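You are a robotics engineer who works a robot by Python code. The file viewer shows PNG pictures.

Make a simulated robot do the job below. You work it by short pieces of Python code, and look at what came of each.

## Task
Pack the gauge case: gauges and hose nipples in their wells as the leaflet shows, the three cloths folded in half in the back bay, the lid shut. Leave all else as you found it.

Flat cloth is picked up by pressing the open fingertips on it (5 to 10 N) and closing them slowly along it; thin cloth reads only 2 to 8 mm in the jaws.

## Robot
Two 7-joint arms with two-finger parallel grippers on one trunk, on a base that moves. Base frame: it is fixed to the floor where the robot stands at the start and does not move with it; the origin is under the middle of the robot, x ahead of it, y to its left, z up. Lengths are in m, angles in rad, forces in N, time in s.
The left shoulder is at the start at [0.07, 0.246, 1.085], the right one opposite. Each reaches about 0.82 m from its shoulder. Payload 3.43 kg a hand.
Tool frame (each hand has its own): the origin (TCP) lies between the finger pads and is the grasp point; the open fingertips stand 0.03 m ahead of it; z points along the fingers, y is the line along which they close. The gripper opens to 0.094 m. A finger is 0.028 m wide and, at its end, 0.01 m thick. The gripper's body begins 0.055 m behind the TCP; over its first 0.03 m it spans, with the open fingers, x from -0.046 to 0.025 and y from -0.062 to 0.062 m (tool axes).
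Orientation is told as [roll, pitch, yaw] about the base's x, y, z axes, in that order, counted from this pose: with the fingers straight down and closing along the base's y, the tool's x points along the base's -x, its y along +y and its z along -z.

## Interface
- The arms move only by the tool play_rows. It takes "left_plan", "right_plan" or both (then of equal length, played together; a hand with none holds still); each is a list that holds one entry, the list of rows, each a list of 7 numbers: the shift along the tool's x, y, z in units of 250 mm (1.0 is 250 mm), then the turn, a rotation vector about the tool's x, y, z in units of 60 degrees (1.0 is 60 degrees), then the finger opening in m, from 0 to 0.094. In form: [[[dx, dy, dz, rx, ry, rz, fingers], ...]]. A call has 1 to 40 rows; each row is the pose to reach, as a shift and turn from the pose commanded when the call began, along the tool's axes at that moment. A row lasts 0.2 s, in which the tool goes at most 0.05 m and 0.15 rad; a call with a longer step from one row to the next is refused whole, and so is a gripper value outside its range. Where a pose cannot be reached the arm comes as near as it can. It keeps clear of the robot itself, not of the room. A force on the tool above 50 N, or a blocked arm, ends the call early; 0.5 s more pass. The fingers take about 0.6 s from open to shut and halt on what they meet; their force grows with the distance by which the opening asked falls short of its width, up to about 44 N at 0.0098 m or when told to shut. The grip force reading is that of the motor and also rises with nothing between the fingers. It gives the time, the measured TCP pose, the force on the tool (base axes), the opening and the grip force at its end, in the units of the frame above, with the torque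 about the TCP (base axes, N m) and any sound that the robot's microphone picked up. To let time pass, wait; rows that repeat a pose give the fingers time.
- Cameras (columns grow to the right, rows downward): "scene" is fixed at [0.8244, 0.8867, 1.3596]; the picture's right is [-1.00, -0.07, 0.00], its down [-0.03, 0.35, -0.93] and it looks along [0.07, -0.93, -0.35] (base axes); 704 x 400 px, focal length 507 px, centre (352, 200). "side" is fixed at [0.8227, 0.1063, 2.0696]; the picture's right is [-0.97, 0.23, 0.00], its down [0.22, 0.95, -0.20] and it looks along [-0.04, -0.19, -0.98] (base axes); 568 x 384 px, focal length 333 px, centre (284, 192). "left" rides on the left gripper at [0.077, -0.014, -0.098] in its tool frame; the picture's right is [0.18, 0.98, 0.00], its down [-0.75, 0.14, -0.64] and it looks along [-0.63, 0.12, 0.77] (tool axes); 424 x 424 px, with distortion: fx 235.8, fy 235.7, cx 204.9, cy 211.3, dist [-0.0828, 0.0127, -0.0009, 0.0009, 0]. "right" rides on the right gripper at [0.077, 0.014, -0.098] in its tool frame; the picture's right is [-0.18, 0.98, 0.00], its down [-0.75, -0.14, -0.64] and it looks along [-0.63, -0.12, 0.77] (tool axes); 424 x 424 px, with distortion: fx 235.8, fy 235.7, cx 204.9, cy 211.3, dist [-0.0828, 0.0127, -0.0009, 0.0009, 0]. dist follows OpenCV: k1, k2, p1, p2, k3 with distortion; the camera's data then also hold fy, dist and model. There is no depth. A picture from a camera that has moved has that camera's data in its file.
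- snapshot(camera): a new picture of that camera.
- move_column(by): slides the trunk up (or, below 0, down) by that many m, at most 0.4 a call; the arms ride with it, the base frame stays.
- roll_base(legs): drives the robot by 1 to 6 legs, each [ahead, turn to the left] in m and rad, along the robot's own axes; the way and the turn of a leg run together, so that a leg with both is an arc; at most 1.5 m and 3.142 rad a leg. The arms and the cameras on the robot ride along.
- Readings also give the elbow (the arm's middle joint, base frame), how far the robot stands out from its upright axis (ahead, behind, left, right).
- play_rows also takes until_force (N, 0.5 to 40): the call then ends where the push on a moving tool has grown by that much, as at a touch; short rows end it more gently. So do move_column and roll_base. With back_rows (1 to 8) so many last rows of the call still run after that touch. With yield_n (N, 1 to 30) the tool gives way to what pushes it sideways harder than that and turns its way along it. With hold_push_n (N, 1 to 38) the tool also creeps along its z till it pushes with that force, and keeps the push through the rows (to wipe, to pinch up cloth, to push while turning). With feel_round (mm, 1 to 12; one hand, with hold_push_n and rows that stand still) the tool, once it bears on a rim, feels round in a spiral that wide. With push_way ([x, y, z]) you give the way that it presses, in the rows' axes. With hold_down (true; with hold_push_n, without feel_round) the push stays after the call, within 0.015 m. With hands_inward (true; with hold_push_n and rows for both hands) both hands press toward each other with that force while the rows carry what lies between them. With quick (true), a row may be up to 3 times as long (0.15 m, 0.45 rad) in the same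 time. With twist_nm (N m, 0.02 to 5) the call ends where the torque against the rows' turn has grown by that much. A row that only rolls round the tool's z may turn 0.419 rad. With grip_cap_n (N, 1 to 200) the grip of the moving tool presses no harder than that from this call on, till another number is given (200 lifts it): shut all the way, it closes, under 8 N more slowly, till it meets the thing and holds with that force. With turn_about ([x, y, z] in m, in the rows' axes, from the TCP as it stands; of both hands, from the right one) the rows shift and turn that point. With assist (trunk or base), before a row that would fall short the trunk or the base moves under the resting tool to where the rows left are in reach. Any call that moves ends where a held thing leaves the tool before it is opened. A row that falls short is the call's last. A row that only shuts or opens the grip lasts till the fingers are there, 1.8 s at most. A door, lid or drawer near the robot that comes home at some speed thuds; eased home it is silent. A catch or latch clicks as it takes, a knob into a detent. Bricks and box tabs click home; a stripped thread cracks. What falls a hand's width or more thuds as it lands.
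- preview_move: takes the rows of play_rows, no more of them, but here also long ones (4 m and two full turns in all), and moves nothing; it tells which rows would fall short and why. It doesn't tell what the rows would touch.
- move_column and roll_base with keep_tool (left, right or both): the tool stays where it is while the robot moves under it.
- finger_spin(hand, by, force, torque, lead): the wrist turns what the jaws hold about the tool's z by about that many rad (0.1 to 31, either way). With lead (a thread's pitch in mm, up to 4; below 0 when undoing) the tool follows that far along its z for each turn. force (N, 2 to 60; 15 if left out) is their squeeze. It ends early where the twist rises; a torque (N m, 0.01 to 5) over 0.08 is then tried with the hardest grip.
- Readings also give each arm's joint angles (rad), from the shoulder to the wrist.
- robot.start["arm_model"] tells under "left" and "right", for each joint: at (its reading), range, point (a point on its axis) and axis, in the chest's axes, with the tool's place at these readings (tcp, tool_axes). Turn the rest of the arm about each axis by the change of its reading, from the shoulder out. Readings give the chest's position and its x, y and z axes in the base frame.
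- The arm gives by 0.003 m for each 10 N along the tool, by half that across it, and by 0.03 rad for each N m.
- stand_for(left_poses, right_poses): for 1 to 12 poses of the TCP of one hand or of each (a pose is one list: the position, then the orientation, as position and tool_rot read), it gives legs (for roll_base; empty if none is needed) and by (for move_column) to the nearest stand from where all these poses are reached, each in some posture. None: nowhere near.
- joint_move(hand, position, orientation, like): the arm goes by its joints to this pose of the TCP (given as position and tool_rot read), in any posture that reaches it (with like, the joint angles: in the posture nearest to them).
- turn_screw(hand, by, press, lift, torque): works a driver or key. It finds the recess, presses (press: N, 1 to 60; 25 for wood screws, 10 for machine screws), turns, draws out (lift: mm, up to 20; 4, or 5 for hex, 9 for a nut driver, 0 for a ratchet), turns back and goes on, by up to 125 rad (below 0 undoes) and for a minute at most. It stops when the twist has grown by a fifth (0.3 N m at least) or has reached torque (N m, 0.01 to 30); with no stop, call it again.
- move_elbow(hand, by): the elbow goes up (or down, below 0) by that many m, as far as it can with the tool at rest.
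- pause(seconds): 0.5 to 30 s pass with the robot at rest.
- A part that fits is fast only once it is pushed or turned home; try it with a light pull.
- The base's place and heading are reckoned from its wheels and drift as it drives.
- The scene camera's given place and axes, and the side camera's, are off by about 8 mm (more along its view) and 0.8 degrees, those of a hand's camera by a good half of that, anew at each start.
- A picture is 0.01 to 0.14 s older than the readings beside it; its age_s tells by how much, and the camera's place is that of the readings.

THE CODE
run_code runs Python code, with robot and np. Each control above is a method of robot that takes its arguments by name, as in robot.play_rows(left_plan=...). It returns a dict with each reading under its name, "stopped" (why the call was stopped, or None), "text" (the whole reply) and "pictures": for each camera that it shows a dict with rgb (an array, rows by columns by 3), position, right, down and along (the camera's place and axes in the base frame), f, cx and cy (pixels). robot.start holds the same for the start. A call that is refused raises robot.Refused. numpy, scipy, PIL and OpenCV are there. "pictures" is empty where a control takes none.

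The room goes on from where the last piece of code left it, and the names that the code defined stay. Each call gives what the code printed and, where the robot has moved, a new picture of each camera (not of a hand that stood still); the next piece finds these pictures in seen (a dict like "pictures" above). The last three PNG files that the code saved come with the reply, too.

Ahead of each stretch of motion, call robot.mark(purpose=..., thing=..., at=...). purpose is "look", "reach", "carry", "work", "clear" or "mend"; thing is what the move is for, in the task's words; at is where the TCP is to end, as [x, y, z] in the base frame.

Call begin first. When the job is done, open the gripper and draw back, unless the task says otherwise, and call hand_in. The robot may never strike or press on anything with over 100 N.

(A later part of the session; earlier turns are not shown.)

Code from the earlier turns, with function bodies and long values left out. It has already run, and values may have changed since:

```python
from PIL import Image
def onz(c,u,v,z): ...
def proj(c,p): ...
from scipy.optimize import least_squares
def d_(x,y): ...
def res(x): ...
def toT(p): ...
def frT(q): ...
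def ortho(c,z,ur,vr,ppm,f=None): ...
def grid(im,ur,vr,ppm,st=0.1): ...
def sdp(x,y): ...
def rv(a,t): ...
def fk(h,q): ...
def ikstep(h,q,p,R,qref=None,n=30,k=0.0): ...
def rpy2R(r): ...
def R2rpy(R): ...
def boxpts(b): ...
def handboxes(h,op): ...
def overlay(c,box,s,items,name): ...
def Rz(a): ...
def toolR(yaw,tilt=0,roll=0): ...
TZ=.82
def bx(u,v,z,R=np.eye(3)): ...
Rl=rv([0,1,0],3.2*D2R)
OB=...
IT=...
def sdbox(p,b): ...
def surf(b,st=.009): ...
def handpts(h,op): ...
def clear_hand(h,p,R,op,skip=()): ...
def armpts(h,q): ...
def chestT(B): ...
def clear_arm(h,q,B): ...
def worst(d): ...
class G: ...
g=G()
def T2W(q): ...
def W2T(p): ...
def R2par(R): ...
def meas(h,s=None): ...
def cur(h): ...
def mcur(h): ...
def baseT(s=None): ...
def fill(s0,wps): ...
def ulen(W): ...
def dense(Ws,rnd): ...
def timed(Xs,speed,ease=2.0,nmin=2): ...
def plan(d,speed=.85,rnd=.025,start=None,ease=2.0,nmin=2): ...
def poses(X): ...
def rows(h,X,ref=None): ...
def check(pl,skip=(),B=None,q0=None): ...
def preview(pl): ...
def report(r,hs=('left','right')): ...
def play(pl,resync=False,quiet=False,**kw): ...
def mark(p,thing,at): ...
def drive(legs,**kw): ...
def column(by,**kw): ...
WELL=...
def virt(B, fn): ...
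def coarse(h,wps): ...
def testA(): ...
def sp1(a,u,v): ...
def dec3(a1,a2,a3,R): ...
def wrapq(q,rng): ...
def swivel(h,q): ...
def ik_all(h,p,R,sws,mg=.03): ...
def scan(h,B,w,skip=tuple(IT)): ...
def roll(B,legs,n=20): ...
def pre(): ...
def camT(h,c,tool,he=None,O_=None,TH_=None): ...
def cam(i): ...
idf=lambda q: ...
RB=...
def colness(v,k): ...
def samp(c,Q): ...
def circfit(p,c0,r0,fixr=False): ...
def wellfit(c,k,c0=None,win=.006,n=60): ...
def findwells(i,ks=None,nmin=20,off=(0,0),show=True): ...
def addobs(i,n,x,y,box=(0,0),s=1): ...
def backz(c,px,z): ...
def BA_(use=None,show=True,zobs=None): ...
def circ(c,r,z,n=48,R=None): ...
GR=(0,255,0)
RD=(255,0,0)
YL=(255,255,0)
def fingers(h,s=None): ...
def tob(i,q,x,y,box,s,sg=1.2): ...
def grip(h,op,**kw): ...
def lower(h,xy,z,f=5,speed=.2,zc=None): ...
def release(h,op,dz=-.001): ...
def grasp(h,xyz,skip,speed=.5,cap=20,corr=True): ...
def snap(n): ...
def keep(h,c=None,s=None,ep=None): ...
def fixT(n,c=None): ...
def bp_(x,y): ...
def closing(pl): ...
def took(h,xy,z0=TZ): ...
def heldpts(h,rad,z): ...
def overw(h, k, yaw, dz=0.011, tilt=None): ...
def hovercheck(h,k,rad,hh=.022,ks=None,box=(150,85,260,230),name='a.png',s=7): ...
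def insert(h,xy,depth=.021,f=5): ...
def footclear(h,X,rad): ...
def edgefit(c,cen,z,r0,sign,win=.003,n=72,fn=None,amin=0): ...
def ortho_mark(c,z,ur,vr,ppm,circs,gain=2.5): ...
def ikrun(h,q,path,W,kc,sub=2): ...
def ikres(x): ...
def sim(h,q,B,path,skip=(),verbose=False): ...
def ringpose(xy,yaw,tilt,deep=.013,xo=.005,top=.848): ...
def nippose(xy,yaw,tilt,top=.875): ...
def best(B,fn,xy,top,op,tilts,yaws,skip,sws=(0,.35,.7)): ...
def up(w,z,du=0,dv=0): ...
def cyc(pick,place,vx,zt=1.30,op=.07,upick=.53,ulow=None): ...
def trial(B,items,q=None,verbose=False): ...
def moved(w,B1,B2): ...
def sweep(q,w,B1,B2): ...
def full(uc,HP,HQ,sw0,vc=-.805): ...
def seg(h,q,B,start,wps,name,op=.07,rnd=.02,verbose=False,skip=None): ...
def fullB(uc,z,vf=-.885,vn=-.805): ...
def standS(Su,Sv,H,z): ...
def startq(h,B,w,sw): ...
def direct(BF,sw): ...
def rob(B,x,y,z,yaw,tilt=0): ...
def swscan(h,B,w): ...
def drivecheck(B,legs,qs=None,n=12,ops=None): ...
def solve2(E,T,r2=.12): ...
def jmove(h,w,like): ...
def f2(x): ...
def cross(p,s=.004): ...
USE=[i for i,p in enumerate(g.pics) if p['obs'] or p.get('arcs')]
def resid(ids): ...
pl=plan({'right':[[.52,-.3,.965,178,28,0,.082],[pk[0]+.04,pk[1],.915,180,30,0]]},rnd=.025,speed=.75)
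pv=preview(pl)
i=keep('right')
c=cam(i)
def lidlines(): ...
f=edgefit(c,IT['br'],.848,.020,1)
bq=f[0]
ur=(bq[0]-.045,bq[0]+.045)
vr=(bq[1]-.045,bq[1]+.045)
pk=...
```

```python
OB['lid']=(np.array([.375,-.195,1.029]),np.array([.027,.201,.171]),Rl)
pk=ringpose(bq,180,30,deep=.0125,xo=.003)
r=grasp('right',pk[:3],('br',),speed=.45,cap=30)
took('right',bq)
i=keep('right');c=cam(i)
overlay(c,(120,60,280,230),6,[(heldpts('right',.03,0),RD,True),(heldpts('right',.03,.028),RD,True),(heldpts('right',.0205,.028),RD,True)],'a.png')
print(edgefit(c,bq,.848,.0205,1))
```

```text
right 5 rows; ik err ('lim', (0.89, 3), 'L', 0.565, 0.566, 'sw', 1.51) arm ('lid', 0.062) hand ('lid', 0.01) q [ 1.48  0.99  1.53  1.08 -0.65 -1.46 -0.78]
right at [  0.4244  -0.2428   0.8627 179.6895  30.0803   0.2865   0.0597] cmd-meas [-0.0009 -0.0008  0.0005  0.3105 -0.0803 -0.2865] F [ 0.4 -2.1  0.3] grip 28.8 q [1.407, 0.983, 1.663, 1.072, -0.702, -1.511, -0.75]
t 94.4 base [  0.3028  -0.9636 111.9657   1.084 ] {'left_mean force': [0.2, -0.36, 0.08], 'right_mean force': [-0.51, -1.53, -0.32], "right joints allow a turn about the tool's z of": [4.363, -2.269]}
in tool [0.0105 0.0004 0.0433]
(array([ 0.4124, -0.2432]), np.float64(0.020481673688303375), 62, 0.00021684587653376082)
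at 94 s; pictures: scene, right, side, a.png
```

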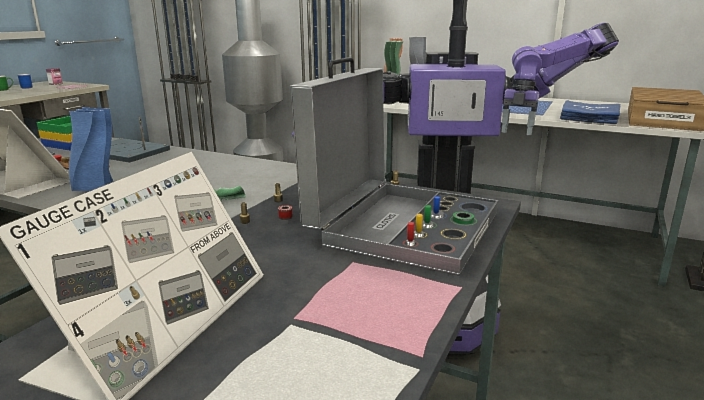

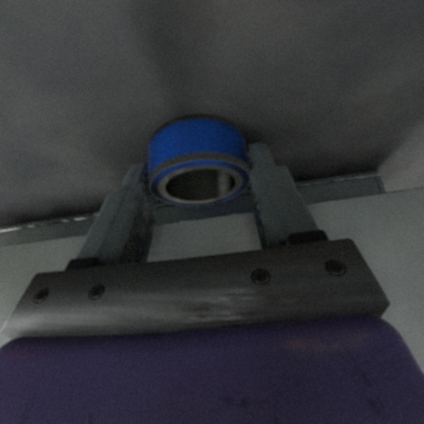

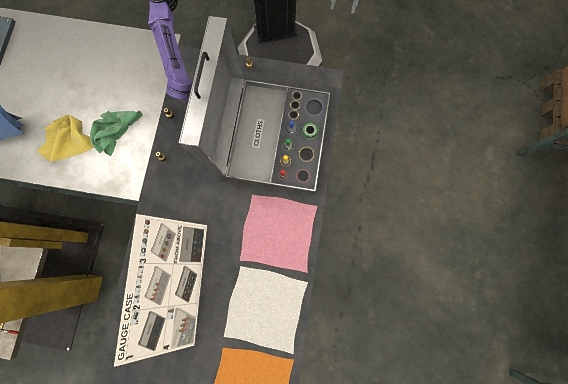

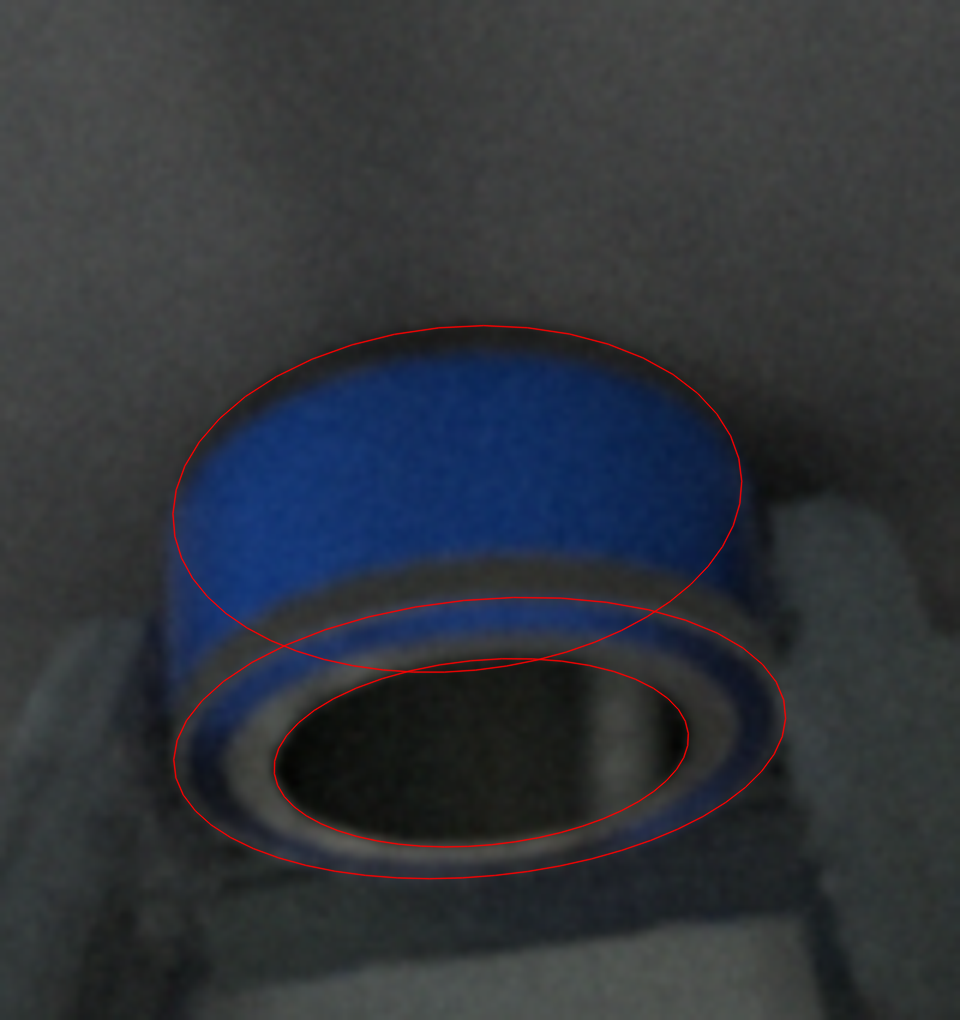

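```python
IT.pop('br');b=cur('right')
def heldclear(h,X,rad,hh):
    q,a=g.held[h];e1=np.cross(a,[0,1,0]);e1/=np.linalg.norm(e1);e2=np.cross(a,e1);t=np.linspace(0,2*np.pi,24)[:,None]
    ring=q+rad*(np.cos(t)*e1+np.sin(t)*e2);pts_=np.vstack([ring,ring+a*hh]);F=np.vstack([pts_@R.T+p for p,R,op in poses(X)])
    out={k:sdbox(F,OB[k]).min() for k in('lid','case','leaflet')}
    for k,(u,v,r_,h_) in IT.items(): out[k]=np.hypot(np.maximum(np.hypot(F[:,0]-u,F[:,1]-v)-r_,0),np.maximum(F[:,2]-TZ-h_,0)).min()
    return [(k,round(float(out[k]),3)) for k in sorted(out,key=out.get)[:3]]
def brplan(yaw,vx=-.495):
    wr=overw('right','br',yaw,dz=.013)
    return plan({'right':[[b[0]+.04,b[1],b[2]+.012],[.485,-.28,.935],[.50,-.475,.955,150,10],[.30,vx,.955,120,10],[.13,-.46,.95,yaw,20],[wr[0],wr[1]-.01,.94,*wr[3:]],wr]},rnd=.015,speed=.75),wr
for yaw in(90,105):
    pl,wr=brplan(yaw);check(pl);print(preview(pl),heldclear('right',pl['right'],.03,.028))
Q,e,wa,wh=sim('right',np.array(g.st['right_joint angles']),baseT(),poses(pl['right']),verbose=True)
```

```text
right 25 rows; ik err ('lim', (0.22, 4), 'L', 0.313, 0.583, 'sw', 1.07) arm ('lid', 0.063) hand ('lid', 0.016) q [ 1.79 -0.05  1.13  0.94 -1.23 -1.45  1.84]
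every row is in reach [('lid', 0.006), ('case', 0.007), ('n3', 0.026)]
  right 25 rows; ik err ('lim', (0.22, 4), 'L', 0.313, 0.566, 'sw', 1.14) arm ('lid', 0.055) hand ('lid', 0.016) q [ 1.79  0.08  1.18  1.09 -1.33 -1.32  1.59]
every row is in reach [('lid', 0.006), ('case', 0.007), ('n3', 0.026)]
[ 0.432 -0.244  0.866] 0.566 1.57 [ 1.42  1.    1.64  1.08 -0.69 -1.51 -0.76] ('lid', 0.07) ('lid', 0.016)
[ 0.457 -0.246  0.877] 0.565 1.56 [ 1.45  1.05  1.63  1.09 -0.65 -1.55 -0.78] ('lid', 0.094) ('lid', 0.038)
[ 0.474 -0.261  0.904] 0.549 1.58 [ 1.5   1.15  1.63  1.2  -0.63 -1.6  -0.72] ('lid', 0.11) ('yr', 0.049)
[ 0.484 -0.284  0.931] 0.527 1.6 [ 1.56  1.24  1.62  1.34 -0.64 -1.64 -0.62] ('lid', 0.116) ('yr', 0.057)
[ 0.488 -0.318  0.939] 0.486 1.61 [ 1.6   1.37  1.6   1.56 -0.73 -1.61 -0.44] ('lid', 0.112) ('yr', 0.061)
[ 0.491 -0.352  0.942] 0.446 1.61 [ 1.64  1.47  1.59  1.75 -0.81 -1.62 -0.24] ('lid', 0.104) ('lid', 0.066)
[ 0.493 -0.386  0.946] 0.408 1.63 [ 1.68  1.55  1.58  1.92 -0.86 -1.67 -0.03] ('lid', 0.095) ('lid', 0.064)
[ 0.496 -0.42   0.949] 0.373 1.64 [ 1.7   1.62  1.58  2.06 -0.88 -1.74  0.17] ('lid', 0.092) ('lid', 0.068)
[ 0.498 -0.454  0.953] 0.341 1.65 [ 1.73  1.68  1.59  2.19 -0.86 -1.83  0.38] ('lid', 0.096) ('lid', 0.079)
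[ 0.482 -0.476  0.955] 0.318 1.64 [ 1.74  1.66  1.59  2.28 -0.85 -1.89  0.61] ('lid', 0.091) ('lid', 0.076)
[ 0.445 -0.48   0.955] 0.313 1.62 [ 1.76  1.55  1.58  2.3  -0.88 -1.87  0.83] ('lid', 0.072) ('lid', 0.056)
[ 0.409 -0.484  0.955] 0.314 1.6 [ 1.77  1.42  1.55  2.29 -0.91 -1.86  1.04] ('lid', 0.064) ('lid', 0.051)
[ 0.373 -0.488  0.955] 0.32 1.56 [ 1.8   1.29  1.52  2.27 -0.94 -1.84  1.24] ('lid', 0.067) ('lid', 0.046)
[ 0.336 -0.491  0.955] 0.33 1.52 [ 1.83  1.14  1.49  2.23 -0.95 -1.83  1.43] ('lid', 0.072) ('n3', 0.049)
[ 0.3   -0.493  0.955] 0.346 1.47 [ 1.85  1.    1.45  2.17 -0.97 -1.8   1.59] ('lid', 0.076) ('n3', 0.054)
[ 0.264 -0.487  0.954] 0.365 1.43 [ 1.87  0.87  1.42  2.1  -1.01 -1.75  1.68] ('lid', 0.076) ('lid', 0.071)
[ 0.228 -0.48   0.953] 0.388 1.38 [ 1.89  0.74  1.39  2.01 -1.06 -1.71  1.76] ('lid', 0.071) ('lid', 0.093)
[ 0.192 -0.473  0.952] 0.412 1.33 [ 1.9   0.61  1.37  1.9  -1.09 -1.67  1.83] ('lid', 0.066) ('lid', 0.12)
[ 0.156 -0.465  0.951] 0.439 1.28 [ 1.91  0.48  1.34  1.79 -1.12 -1.64  1.89] ('lid', 0.063) ('lid', 0.151)
[ 0.124 -0.449  0.949] 0.468 1.25 [ 1.9   0.36  1.32  1.65 -1.16 -1.61  1.89] ('lid', 0.062) ('case', 0.153)
[ 0.103 -0.419  0.946] 0.496 1.23 [ 1.88  0.29  1.29  1.51 -1.21 -1.56  1.82] ('lid', 0.056) ('case', 0.138)
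[ 0.083 -0.389  0.944] 0.523 1.21 [ 1.86  0.22  1.27  1.36 -1.26 -1.5   1.74] ('lid', 0.055) ('gr_', 0.124)
[ 0.063 -0.358  0.938] 0.55 1.19 [ 1.83  0.13  1.25  1.19 -1.3  -1.42  1.65] ('lid', 0.058) ('gr_', 0.093)
[ 0.058 -0.343  0.917] 0.562 1.16 [ 1.79  0.09  1.2   1.11 -1.33 -1.35  1.6 ] ('lid', 0.06) ('gr_', 0.068)
[ 0.057 -0.34   0.909] 0.565 1.14 [ 1.79  0.08  1.18  1.09 -1.33 -1.32  1.59] ('lid', 0.06) ('gr_', 0.062)
at 94 s; pictures: scene, side
```

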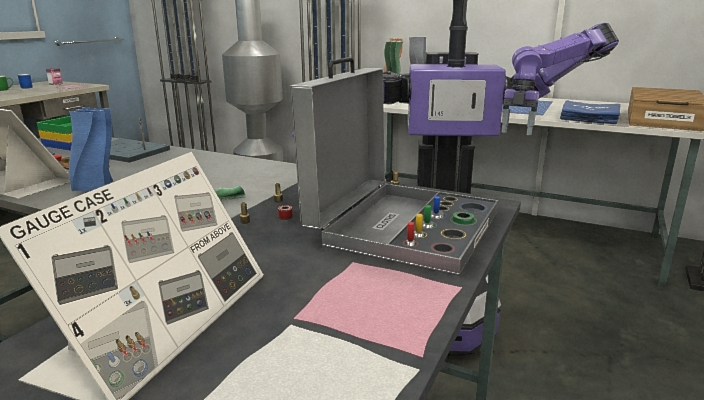

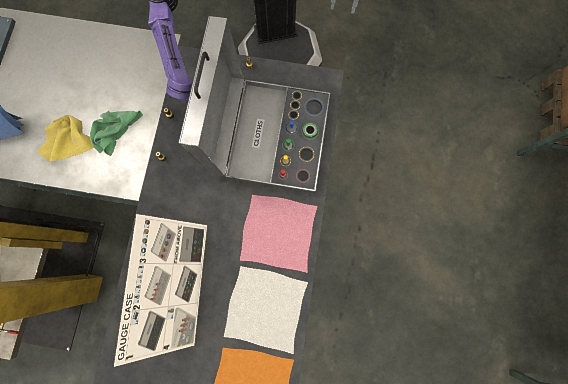

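```python
wr=overw('right','br',95,dz=.013)
pl=plan({'right':[[b[0]+.035,b[1],b[2]+.006],[.485,-.275,.935],[.50,-.475,.955,150,10],[.30,-.495,.955,120,10],[.13,-.46,.95,95,20],[wr[0],wr[1]-.01,.94,*wr[3:]],wr]},rnd=.015,speed=.75)
pv=preview(pl);assert 'every' in pv;print(heldclear('right',pl['right'],.03,.028))
mark('carry','blue ring gauge',[wr[0],wr[1],.887])
r=play(pl);print(swivel('right',np.array(r['right_joint angles'])))
i=hovercheck('right','br',.03,hh=.028,box=(120,40,280,230),s=5)
def footview(h,i,k,rad,name='b.png',gain=2.5):
    c=cam(i);foot=heldpts(h,rad,0).mean(0);e=rad+.016;ur=(foot[0]-e,foot[0]+e);vr=(foot[1]-e,foot[1]+e);ppm=int(300/e)
    Image.fromarray(np.hstack([ortho_mark(c,foot[2],ur,vr,ppm,[(foot[:2],rad,RD)],gain),ortho_mark(c,g.ZW,ur,vr,ppm,[(WELL[k],RB[k]-.0053,RD)],gain)])).save(name);print('px per mm',ppm/1000)
footview('right',i,'br',.03)
```

```text
[('lid', 0.007), ('case', 0.007), ('n3', 0.026)]
right at [ 0.055  -0.3389  0.908  94.7772 30.023   0.2292  0.0597] cmd-meas [ 0.0003 -0.0017  0.0006  0.2228  0.0573  0.0573] F [-1.1 -0.6 -4.6] grip 27.6 q [1.567, 0.047, 1.538, 0.991, -1.56, -1.649, 1.796]
t 100.0 base [  0.3024  -0.9632 111.9657   1.0848] {"right joints allow a turn about the tool's z of": [1.222, -4.712]}
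1.5436713772024786
25 n_b d(mm) [-0.1  4.6] r 19.4 35 0.08
25 n_c d(mm) [-0.4  4.4] r 19.4 38 0.06
25 br d(mm) [-0.5  4.6] r 36.3 35 0.16
pic 25 foot-well mm [-0.2  1.7 12.4]
px per mm 6.521
at 100 s; pictures: scene, right, side, a.png, b.png
```

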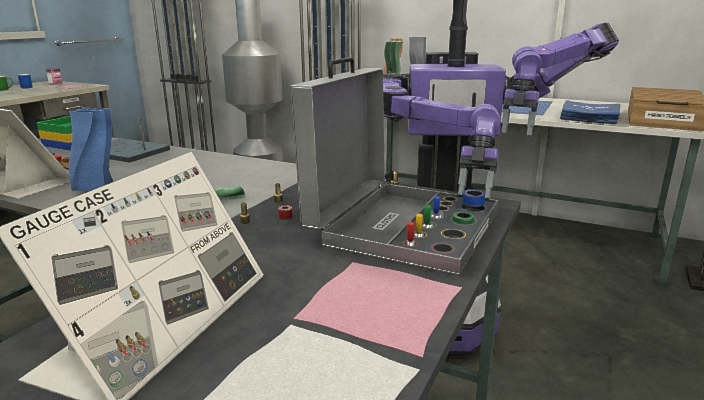

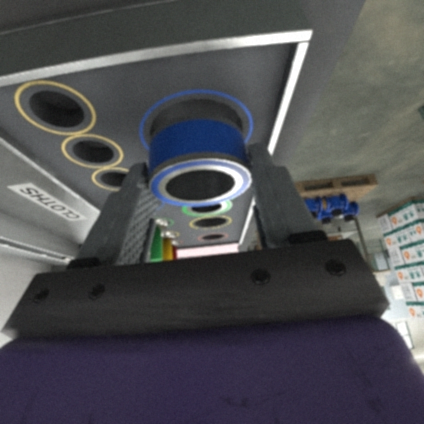

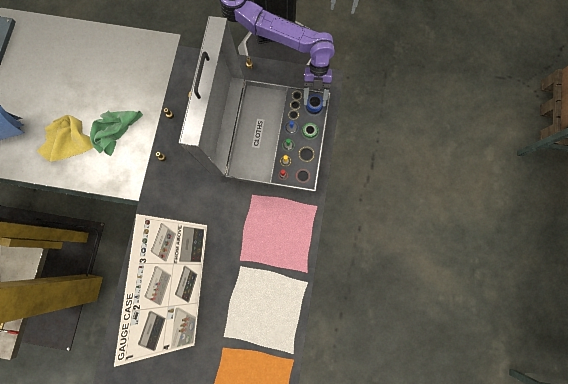

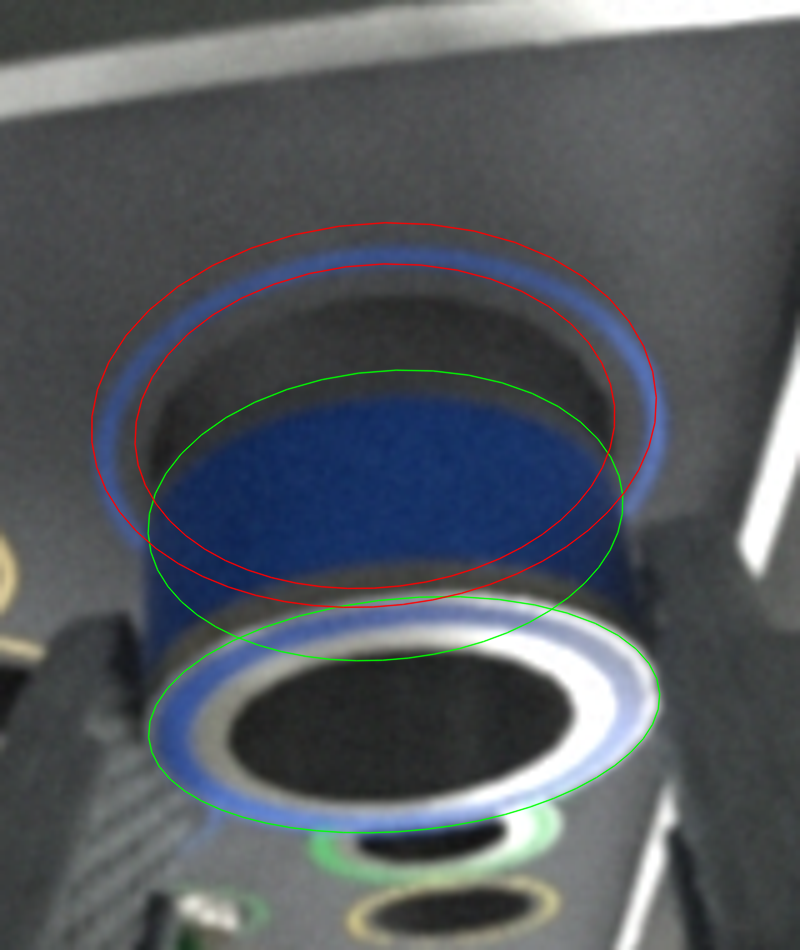

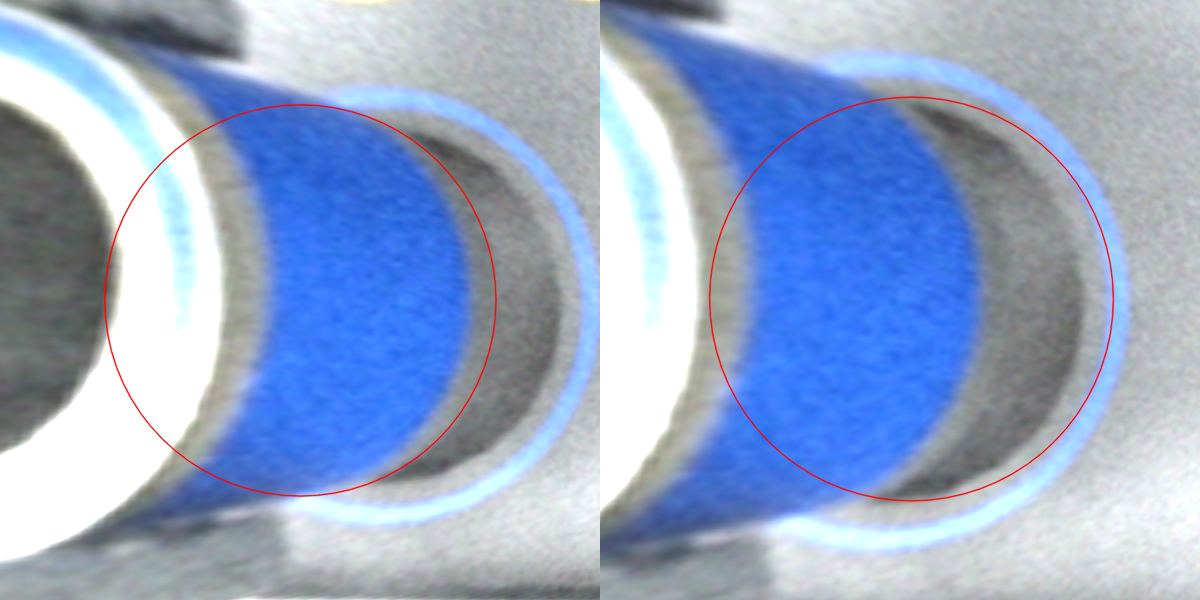

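```python
def use(): return [i for i,p in enumerate(g.pics) if p['obs'] or p.get('arcs')]
BA_(use(),show=False);BA_(use());findwells(25);resid([21,22])
f=wellfit(cam(25),'br');print(f['c'],heldpts('right',.03,0).mean(0),baseT())
footview('right',25,'br',.03)
d=insert('right',f['c'],depth=.016,f=4)
```

```text
rms 0.31 ZW 0.853 +- 0.0006
left [-3.1  0.7  0.6 -5.4 -1.  -0.2] +- [0.5 0.4 0.6 1.2 1.2 1.1]
right [-2.1  2.9  1.1  4.2 -4.5 -4.4] +- [0.5 0.5 0.6 1.3 1.3 1.1]
{1: (array([ 0.001 , -0.0008]), np.float64(-0.012)), 3: (array([-0.0263, -0.0027]), np.float64(-0.0019))}
max pic slack [0.0003 0.0002 0.0003 0.0002 0.0003 0.0003]
25 n_b d(mm) [0.2 0.6] r 19.3 35 0.08
25 n_c d(mm) [0.1 0.5] r 19.3 38 0.06
25 br d(mm) [-0.   0.3] r 36.3 35 0.16
21 table nr [-0.1   0.49]
21 case near-right top [ 0.18 -0.07]
21 case far-right [0.16 0.2 ]
22 yr top [0.09 0.22]
22 rr top [-0.2   0.23]
22 case far-right [-0.3  -0.17]
[ 0.0541 -0.3275] [ 0.054  -0.3297  0.8653] [  0.3061  -0.9651 112.2784   1.0848]
px per mm 6.521
resync right [0.0011 0.001  0.0153]
STOPPED: stopped in row 3 (right hand): the force on the tool changed by as much as was asked; the commanded pose now lies on the row's line, as far along as the tool got
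right at [ 0.0562 -0.3403  0.8956 95.2044 30.023   0.1146  0.0597] cmd-meas [0. 0. 0. 0. 0. 0.] F [-1.4 -0.3 -3.3] grip 27.3 q [1.559, 0.045, 1.51, 0.983, -1.569, -1.616, 1.789]
t 101.5 base [  0.3062  -0.9653 112.2841   1.0847] {"right joints allow a turn about the tool's z of": [1.222, -4.712], 'stopped in row 3 (right hand)': "the force on the tool changed by as much as was asked; the commanded pose now lies on the row's line, as far along as the tool got"}
depth in well 0.0001
at 101 s; pictures: scene, right, side, b.png
```

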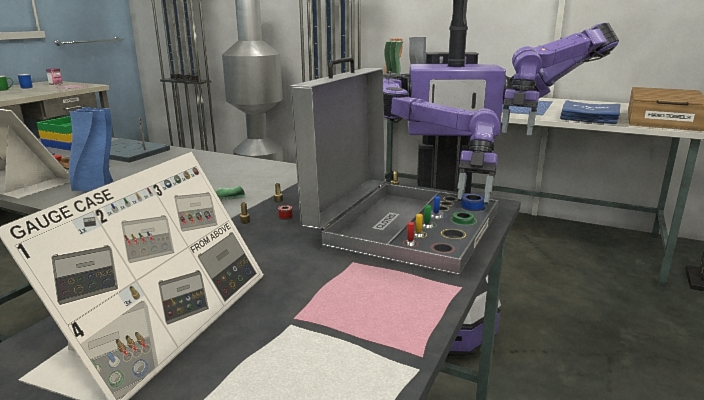

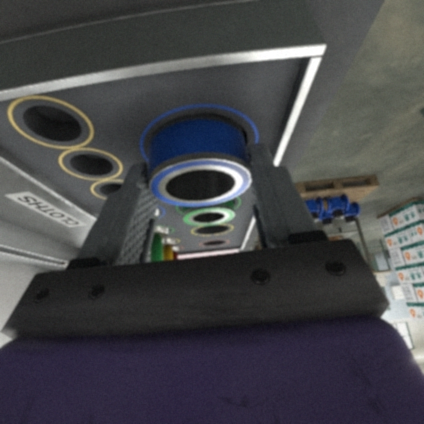

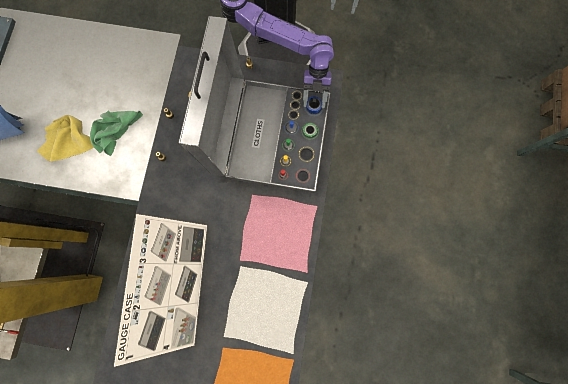

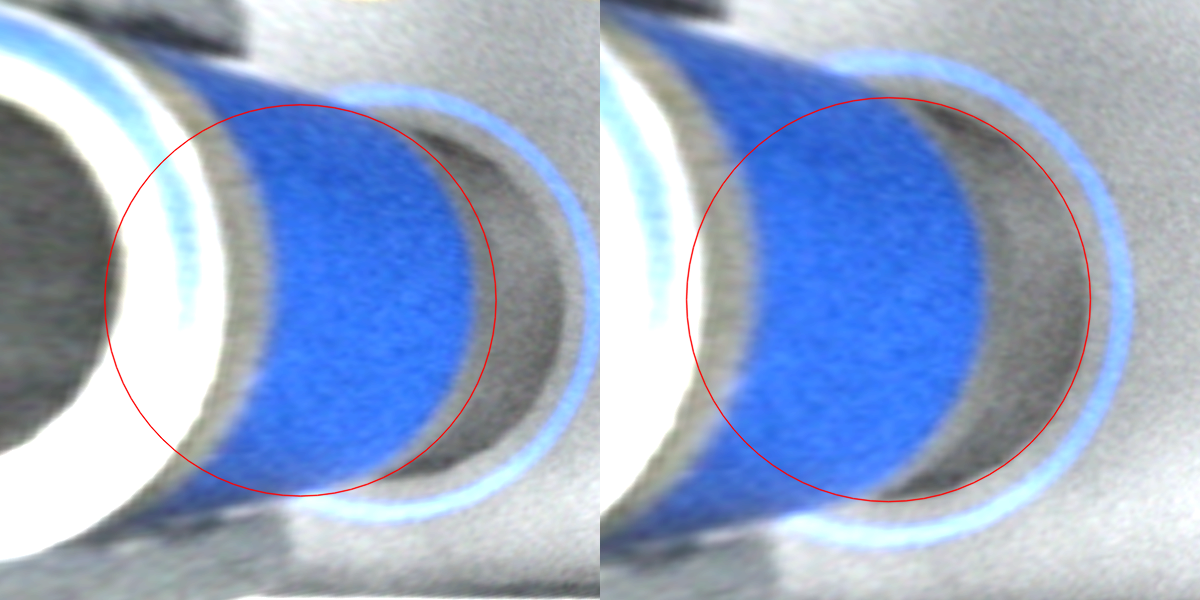

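```python
i=hovercheck('right','br',.03,hh=.028,box=(120,70,280,230),s=6)
footview('right',i,'br',.03);print(r['right_wrist_torque'],g.log[-2][2]['right_wrist_torque'])
```

```text
26 n_b d(mm) [0.1 0.2] r 19.3 35 0.06
26 n_c d(mm) [0.2 0.1] r 19.3 33 0.04
26 br d(mm) [-0.1  0.2] r 36.4 31 0.04
pic 26 foot-well mm [ 0.9 -0.  -0.1]
px per mm 6.521
[0.08, -0.18, -0.05] [0.08, -0.18, -0.05]
at 101 s; pictures: a.png, b.png
```

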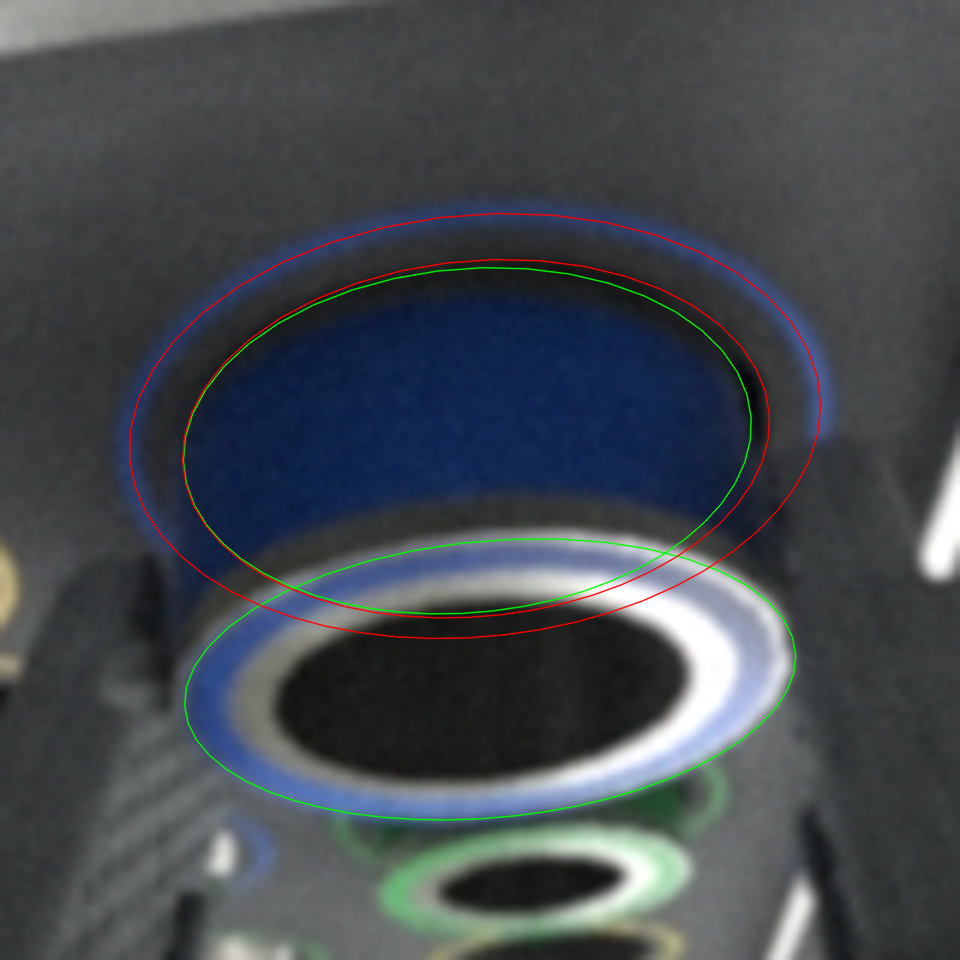

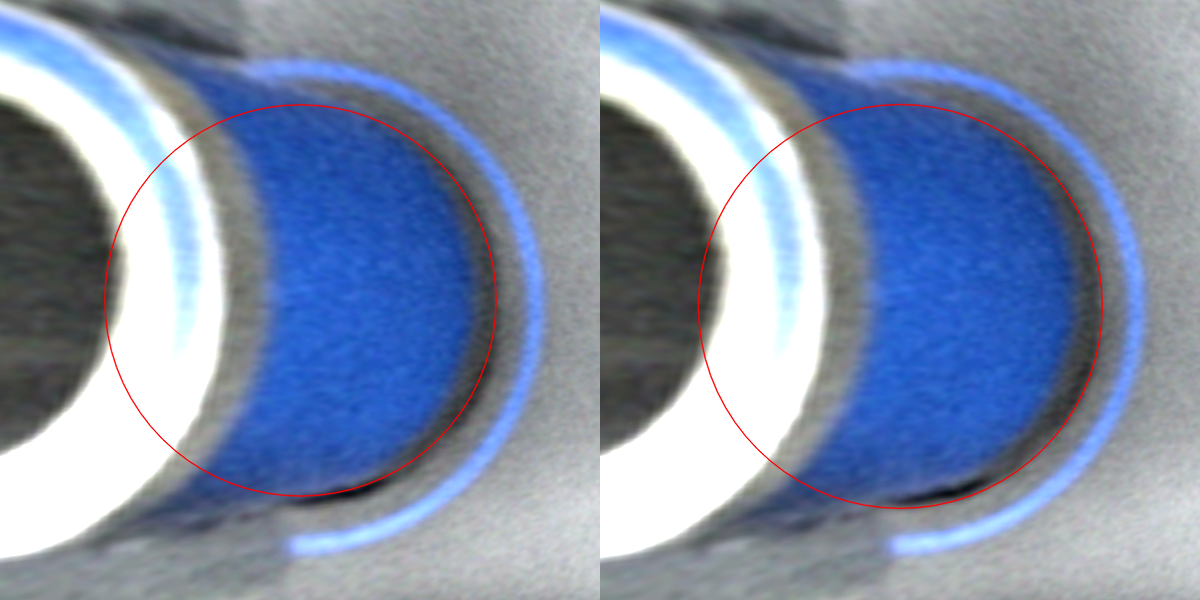

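```python
b=cur('right');mark('mend','blue ring gauge',[b[0]-.0013,b[1],.886])
X=np.array([b+[-.0014,0,.001,0,0,0,0]]+[b+[-.0014,0,-dz,0,0,0,0] for dz in(.002,.007,.012,.016)])
r=play({'right':X},until_force=4);print(g.ZW-heldpts('right',.01,0).mean(0)[2])
```

```text
resync right [-0.0001  0.0007  0.0065]
STOPPED: stopped in row 5 (right hand): the force on the tool changed by as much as was asked; the commanded pose now lies on the row's line, as far along as the tool got
right at [ 0.0545 -0.3398  0.8861 95.2617 30.023   0.1146  0.0597] cmd-meas [0. 0. 0. 0. 0. 0.] F [-1.7 -0.2 -2. ] grip 27.9 q [1.552, 0.033, 1.487, 0.965, -1.576, -1.588, 1.782]
t 103.1 base [  0.3062  -0.9651 112.2841   1.0846] {"right joints allow a turn about the tool's z of": [1.222, -4.712], 'stopped in row 5 (right hand)': "the force on the tool changed by as much as was asked; the commanded pose now lies on the row's line, as far along as the tool got"}
0.009621753489960416
at 103 s; pictures: scene, right, side
```

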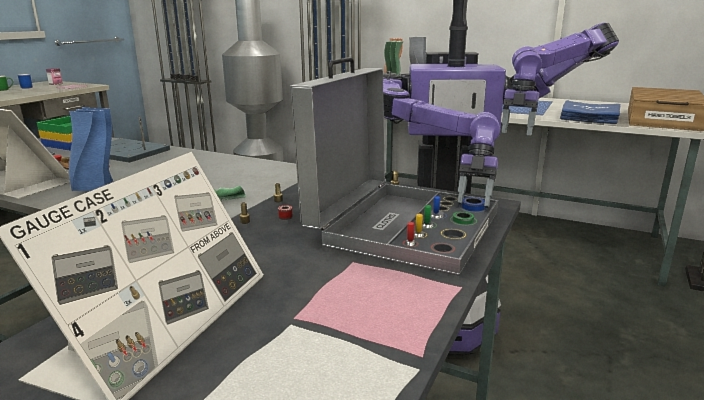

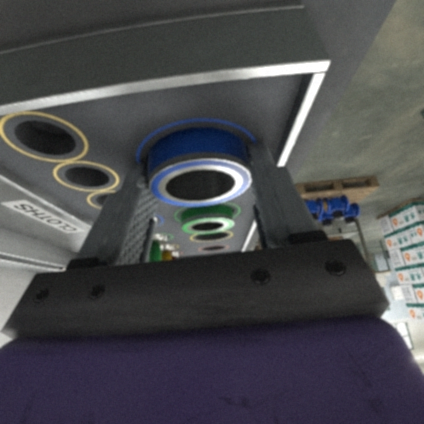

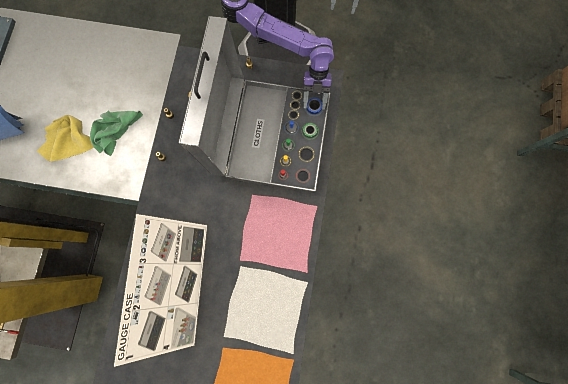

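```python
mark('clear','blue ring gauge',cur('right')+[0,0,.07,0,0,0,0])
r=grip('right',.068)
i=keep('right');c=cam(i)
for z in(.864,.866,.868): print(z,edgefit(c,WELL['br'],z,.0205,1))
print(WELL['br']);IT['br_']=(*WELL['br'],.03,.046)
for k,n in(('yr','yr top'),('rr','rr top'),('n1','nip1'),('n2','nip2'),('n3','nip3')): IT[k]=(*g.PT[n][:2],*IT[k][2:])
b=cur('right');pk=ringpose(IT['rr'],92,29)
pl=plan({'right':[[b[0],b[1]-.025,.945,95,28,0],[.13,-.46,.955,95,18],[.30,-.495,.955,95,8],[.51,-.48,.955,92,8,0,.06],[.53,-.28,.95,92,27],[pk[0],pk[1]-.025,.905,92,29]]},rnd=.018)
check(pl,skip=('br_',));print(preview(pl))
```

```text
right at [ 0.0547 -0.3399  0.8864 94.9753 29.9084  0.573   0.0677] cmd-meas [-0.0002  0.0001 -0.0003  0.2865  0.1146 -0.4584] F [-0.7 -1.2 -0.1] grip 0.3 q [1.55, 0.037, 1.491, 0.967, -1.574, -1.581, 1.78]
t 103.7 base [  0.3064  -0.9656 112.2784   1.0848] {'left_mean force': [-0.09, -0.19, 0.24], 'right_mean force': [-1.22, -0.32, -1.33], "right joints allow a turn about the tool's z of": [1.222, -4.712]}
0.864 (array([ 0.0544, -0.3248]), np.float64(0.020840270866874174), 60, 0.0001579290908534404)
0.866 (array([ 0.0543, -0.3285]), np.float64(0.020244358408958104), 60, 0.00015313760539486937)
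0.868 (array([ 0.0541, -0.3322]), np.float64(0.019648199303974878), 60, 0.00014848738661598732)
[ 0.0541 -0.3278]
  right 24 rows; ik err ('lim', (0.19, 4), 'L', 0.306, 0.579, 'sw', 1.21) arm ('lid', 0.056) hand ('rr', 0.034) q [ 1.86  0.93  1.01  1.05 -1.2  -1.08  0.79]
every row is in reach
at 104 s; pictures: scene, right, side
```

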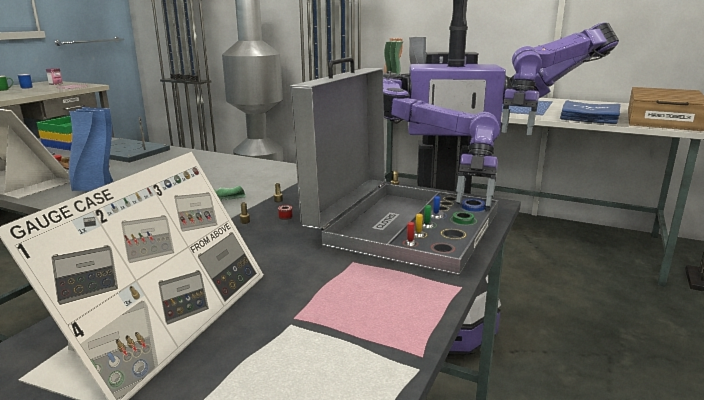

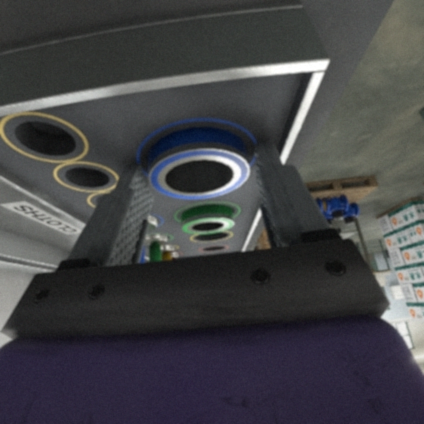

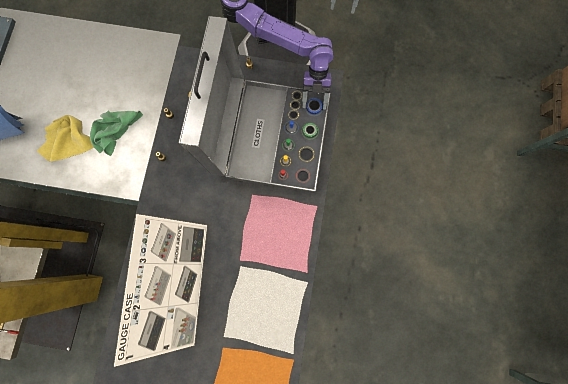

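```python
mark('reach','red ring gauge',pk)
r=play(pl);print(swivel('right',np.array(r['right_joint angles'])))
i=keep('right');c=cam(i)
f=edgefit(c,IT['rr'],.848,.010,1);print(i,f,IT['rr'])
bq=f[0];ur=(bq[0]-.035,bq[0]+.035);vr=(bq[1]-.035,bq[1]+.035)
Image.fromarray(np.hstack([ortho_mark(c,z,ur,vr,8000,[(bq,.019,GR),(bq,.010,GR)][:n],1.8) for z,n in((.848,2),(.82,1))])).save('a.png')
```

```text
right at [ 0.5235 -0.1471  0.9033 91.7667 28.8198  0.4011  0.0617] cmd-meas [-0.0012  0.0007  0.0017  0.2333  0.1802 -0.4011] F [-0.5 -0.2 -0.9] grip 0.1 q [1.566, 0.991, 1.531, 1.058, -1.421, -1.264, 0.833]
t 109.0 base [  0.3065  -0.9654 112.2784   1.0848] {"right joints allow a turn about the tool's z of": [2.094, -3.84]}
1.5348551122676488
28 (array([ 0.5216, -0.1114]), np.float64(0.009681821112024699), 72, 0.00013352860833084156) (np.float64(0.5219098315565447), np.float64(-0.11122873207444685), 0.019, 0.028)
at 109 s; pictures: scene, right, side, a.png
```

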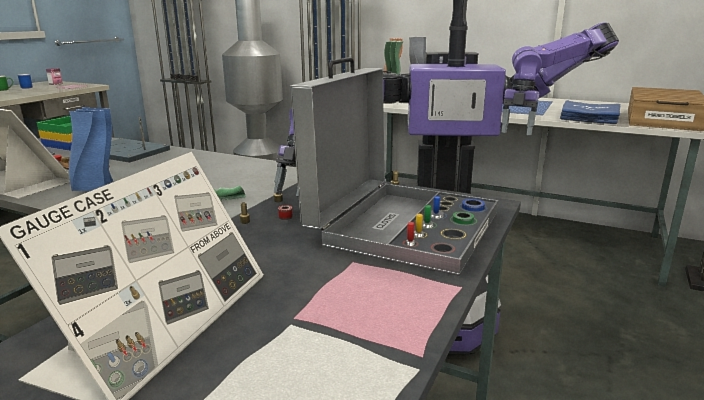

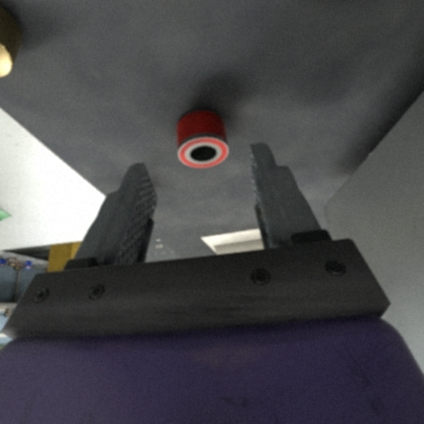

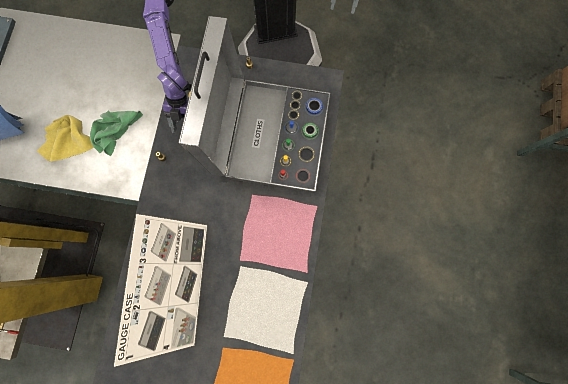

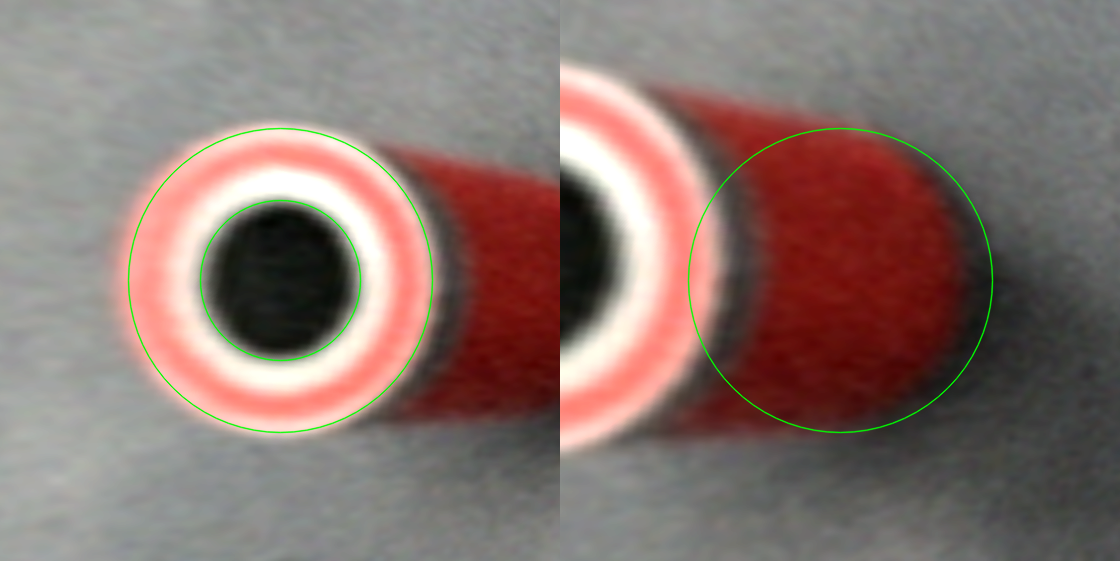

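```python
pk=ringpose(bq,92,29,deep=.014,xo=.002)
r=grasp('right',pk[:3],('rr',),speed=.5,cap=25)
assert .035<r['right_opening']<.041
took('right',bq);IT.pop('rr')
def overxy(h,xy,z,yaw):
    q,a=g.held[h];s=least_squares(lambda x:(toolR(yaw,*x)@a)[:2],[0,0]).x;R=toolR(yaw,*s)
    return list(np.r_[np.r_[xy,z]-R@q,yaw,s])
RELAY=np.array([.14,-.46]);b=cur('right');wr=overxy('right',RELAY,TZ+.008,112)
pl=plan({'right':[[b[0],b[1]-.025,.915],[.525,-.28,.95,92,26],[.505,-.48,.955,98,8],[.30,-.495,.95,105,10],[wr[0]+.02,wr[1]-.003,.915,*wr[3:]],wr]},rnd=.016,speed=.8)
check(pl);pv=preview(pl);print(pv,heldclear('right',pl['right'],.019,.028));assert 'every' in pv
mark('carry','red ring gauge',[wr[0],wr[1],wr[2]-.008])
r=play(pl)
def setdown(h,dz=.014,f=3.5):
    b=cur(h);X=np.array([b+[0,0,-d_,0,0,0,0] for d_ in np.linspace(0,dz,4)[1:]]);r=play({h:X},until_force=f);print('foot z',heldpts(h,.01,0).mean(0));return r
r=setdown('right')
```

```text
right 4 rows; ik err ('lim', (0.8, 4), 'L', 0.572, 0.595, 'sw', 1.4) arm ('lid', 0.071) hand ('yr', 0.049) q [ 1.55  0.86  1.4   0.84 -1.34 -1.11  0.7 ]
right at [ 0.5216 -0.1244  0.8609 91.7667 28.8771  0.2865  0.0366] cmd-meas [-0.0004  0.0007  0.0015  0.2333  0.1229 -0.2865] F [-0.6 -0.9 -0.2] grip 21.7 q [1.494, 0.867, 1.51, 0.841, -1.401, -1.14, 0.705]
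t 111.6 base [  0.3064  -0.9654 112.2784   1.0848] {'left_mean force': [-0.1, -0.15, 0.21], 'right_mean force': [-0.88, -0.52, -0.72], "right joints allow a turn about the tool's z of": [2.269, -3.665]}
in tool [ 0.0084 -0.0006  0.0421]
  right 22 rows; ik err ('lim', (0.19, 4), 'L', 0.305, 0.59, 'sw', 1.21) arm ('lid', 0.066) hand ('n3', 0.047) q [ 1.84  0.43  1.16  1.89 -1.57 -1.38  1.98]
every row is in reach [('n3', 0.028), ('case', 0.046), ('yr', 0.058)]
right at [  0.1448  -0.4724   0.8686 111.8775  29.1063   0.2865   0.0365] cmd-meas [ 0.0002  0.0005  0.0003  0.1225 -0.2292  0.    ] F [-0.5 -1.1 -2.5] grip 25.9 q [1.534, 0.503, 1.47, 1.892, -1.644, -1.669, 1.977]
t 116.5 base [  0.3063  -0.9652 112.2784   1.0843] {"right joints allow a turn about the tool's z of": [1.047, -4.887]}
resync right [-0.0007  0.0005  0.0061]
STOPPED: stopped in row 3 (right hand): the force on the tool changed by as much as was asked; the commanded pose now lies on the row's line, as far along as the tool got
right at [  0.1442  -0.4718   0.861  111.9921  29.1063   0.2865   0.0365] cmd-meas [0. 0. 0. 0. 0. 0.] F [-0.8 -0.7 -2.3] grip 26.0 q [1.529, 0.499, 1.452, 1.885, -1.663, -1.649, 1.974]
t 117.8 base [  0.3064  -0.9653 112.2841   1.0842] {"right joints allow a turn about the tool's z of": [1.047, -4.887], 'stopped in row 3 (right hand)': "the force on the tool changed by as much as was asked; the commanded pose now lies on the row's line, as far along as the tool got"}
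foot z [ 0.1391 -0.4597  0.8202]
at 118 s; pictures: scene, right, side
```

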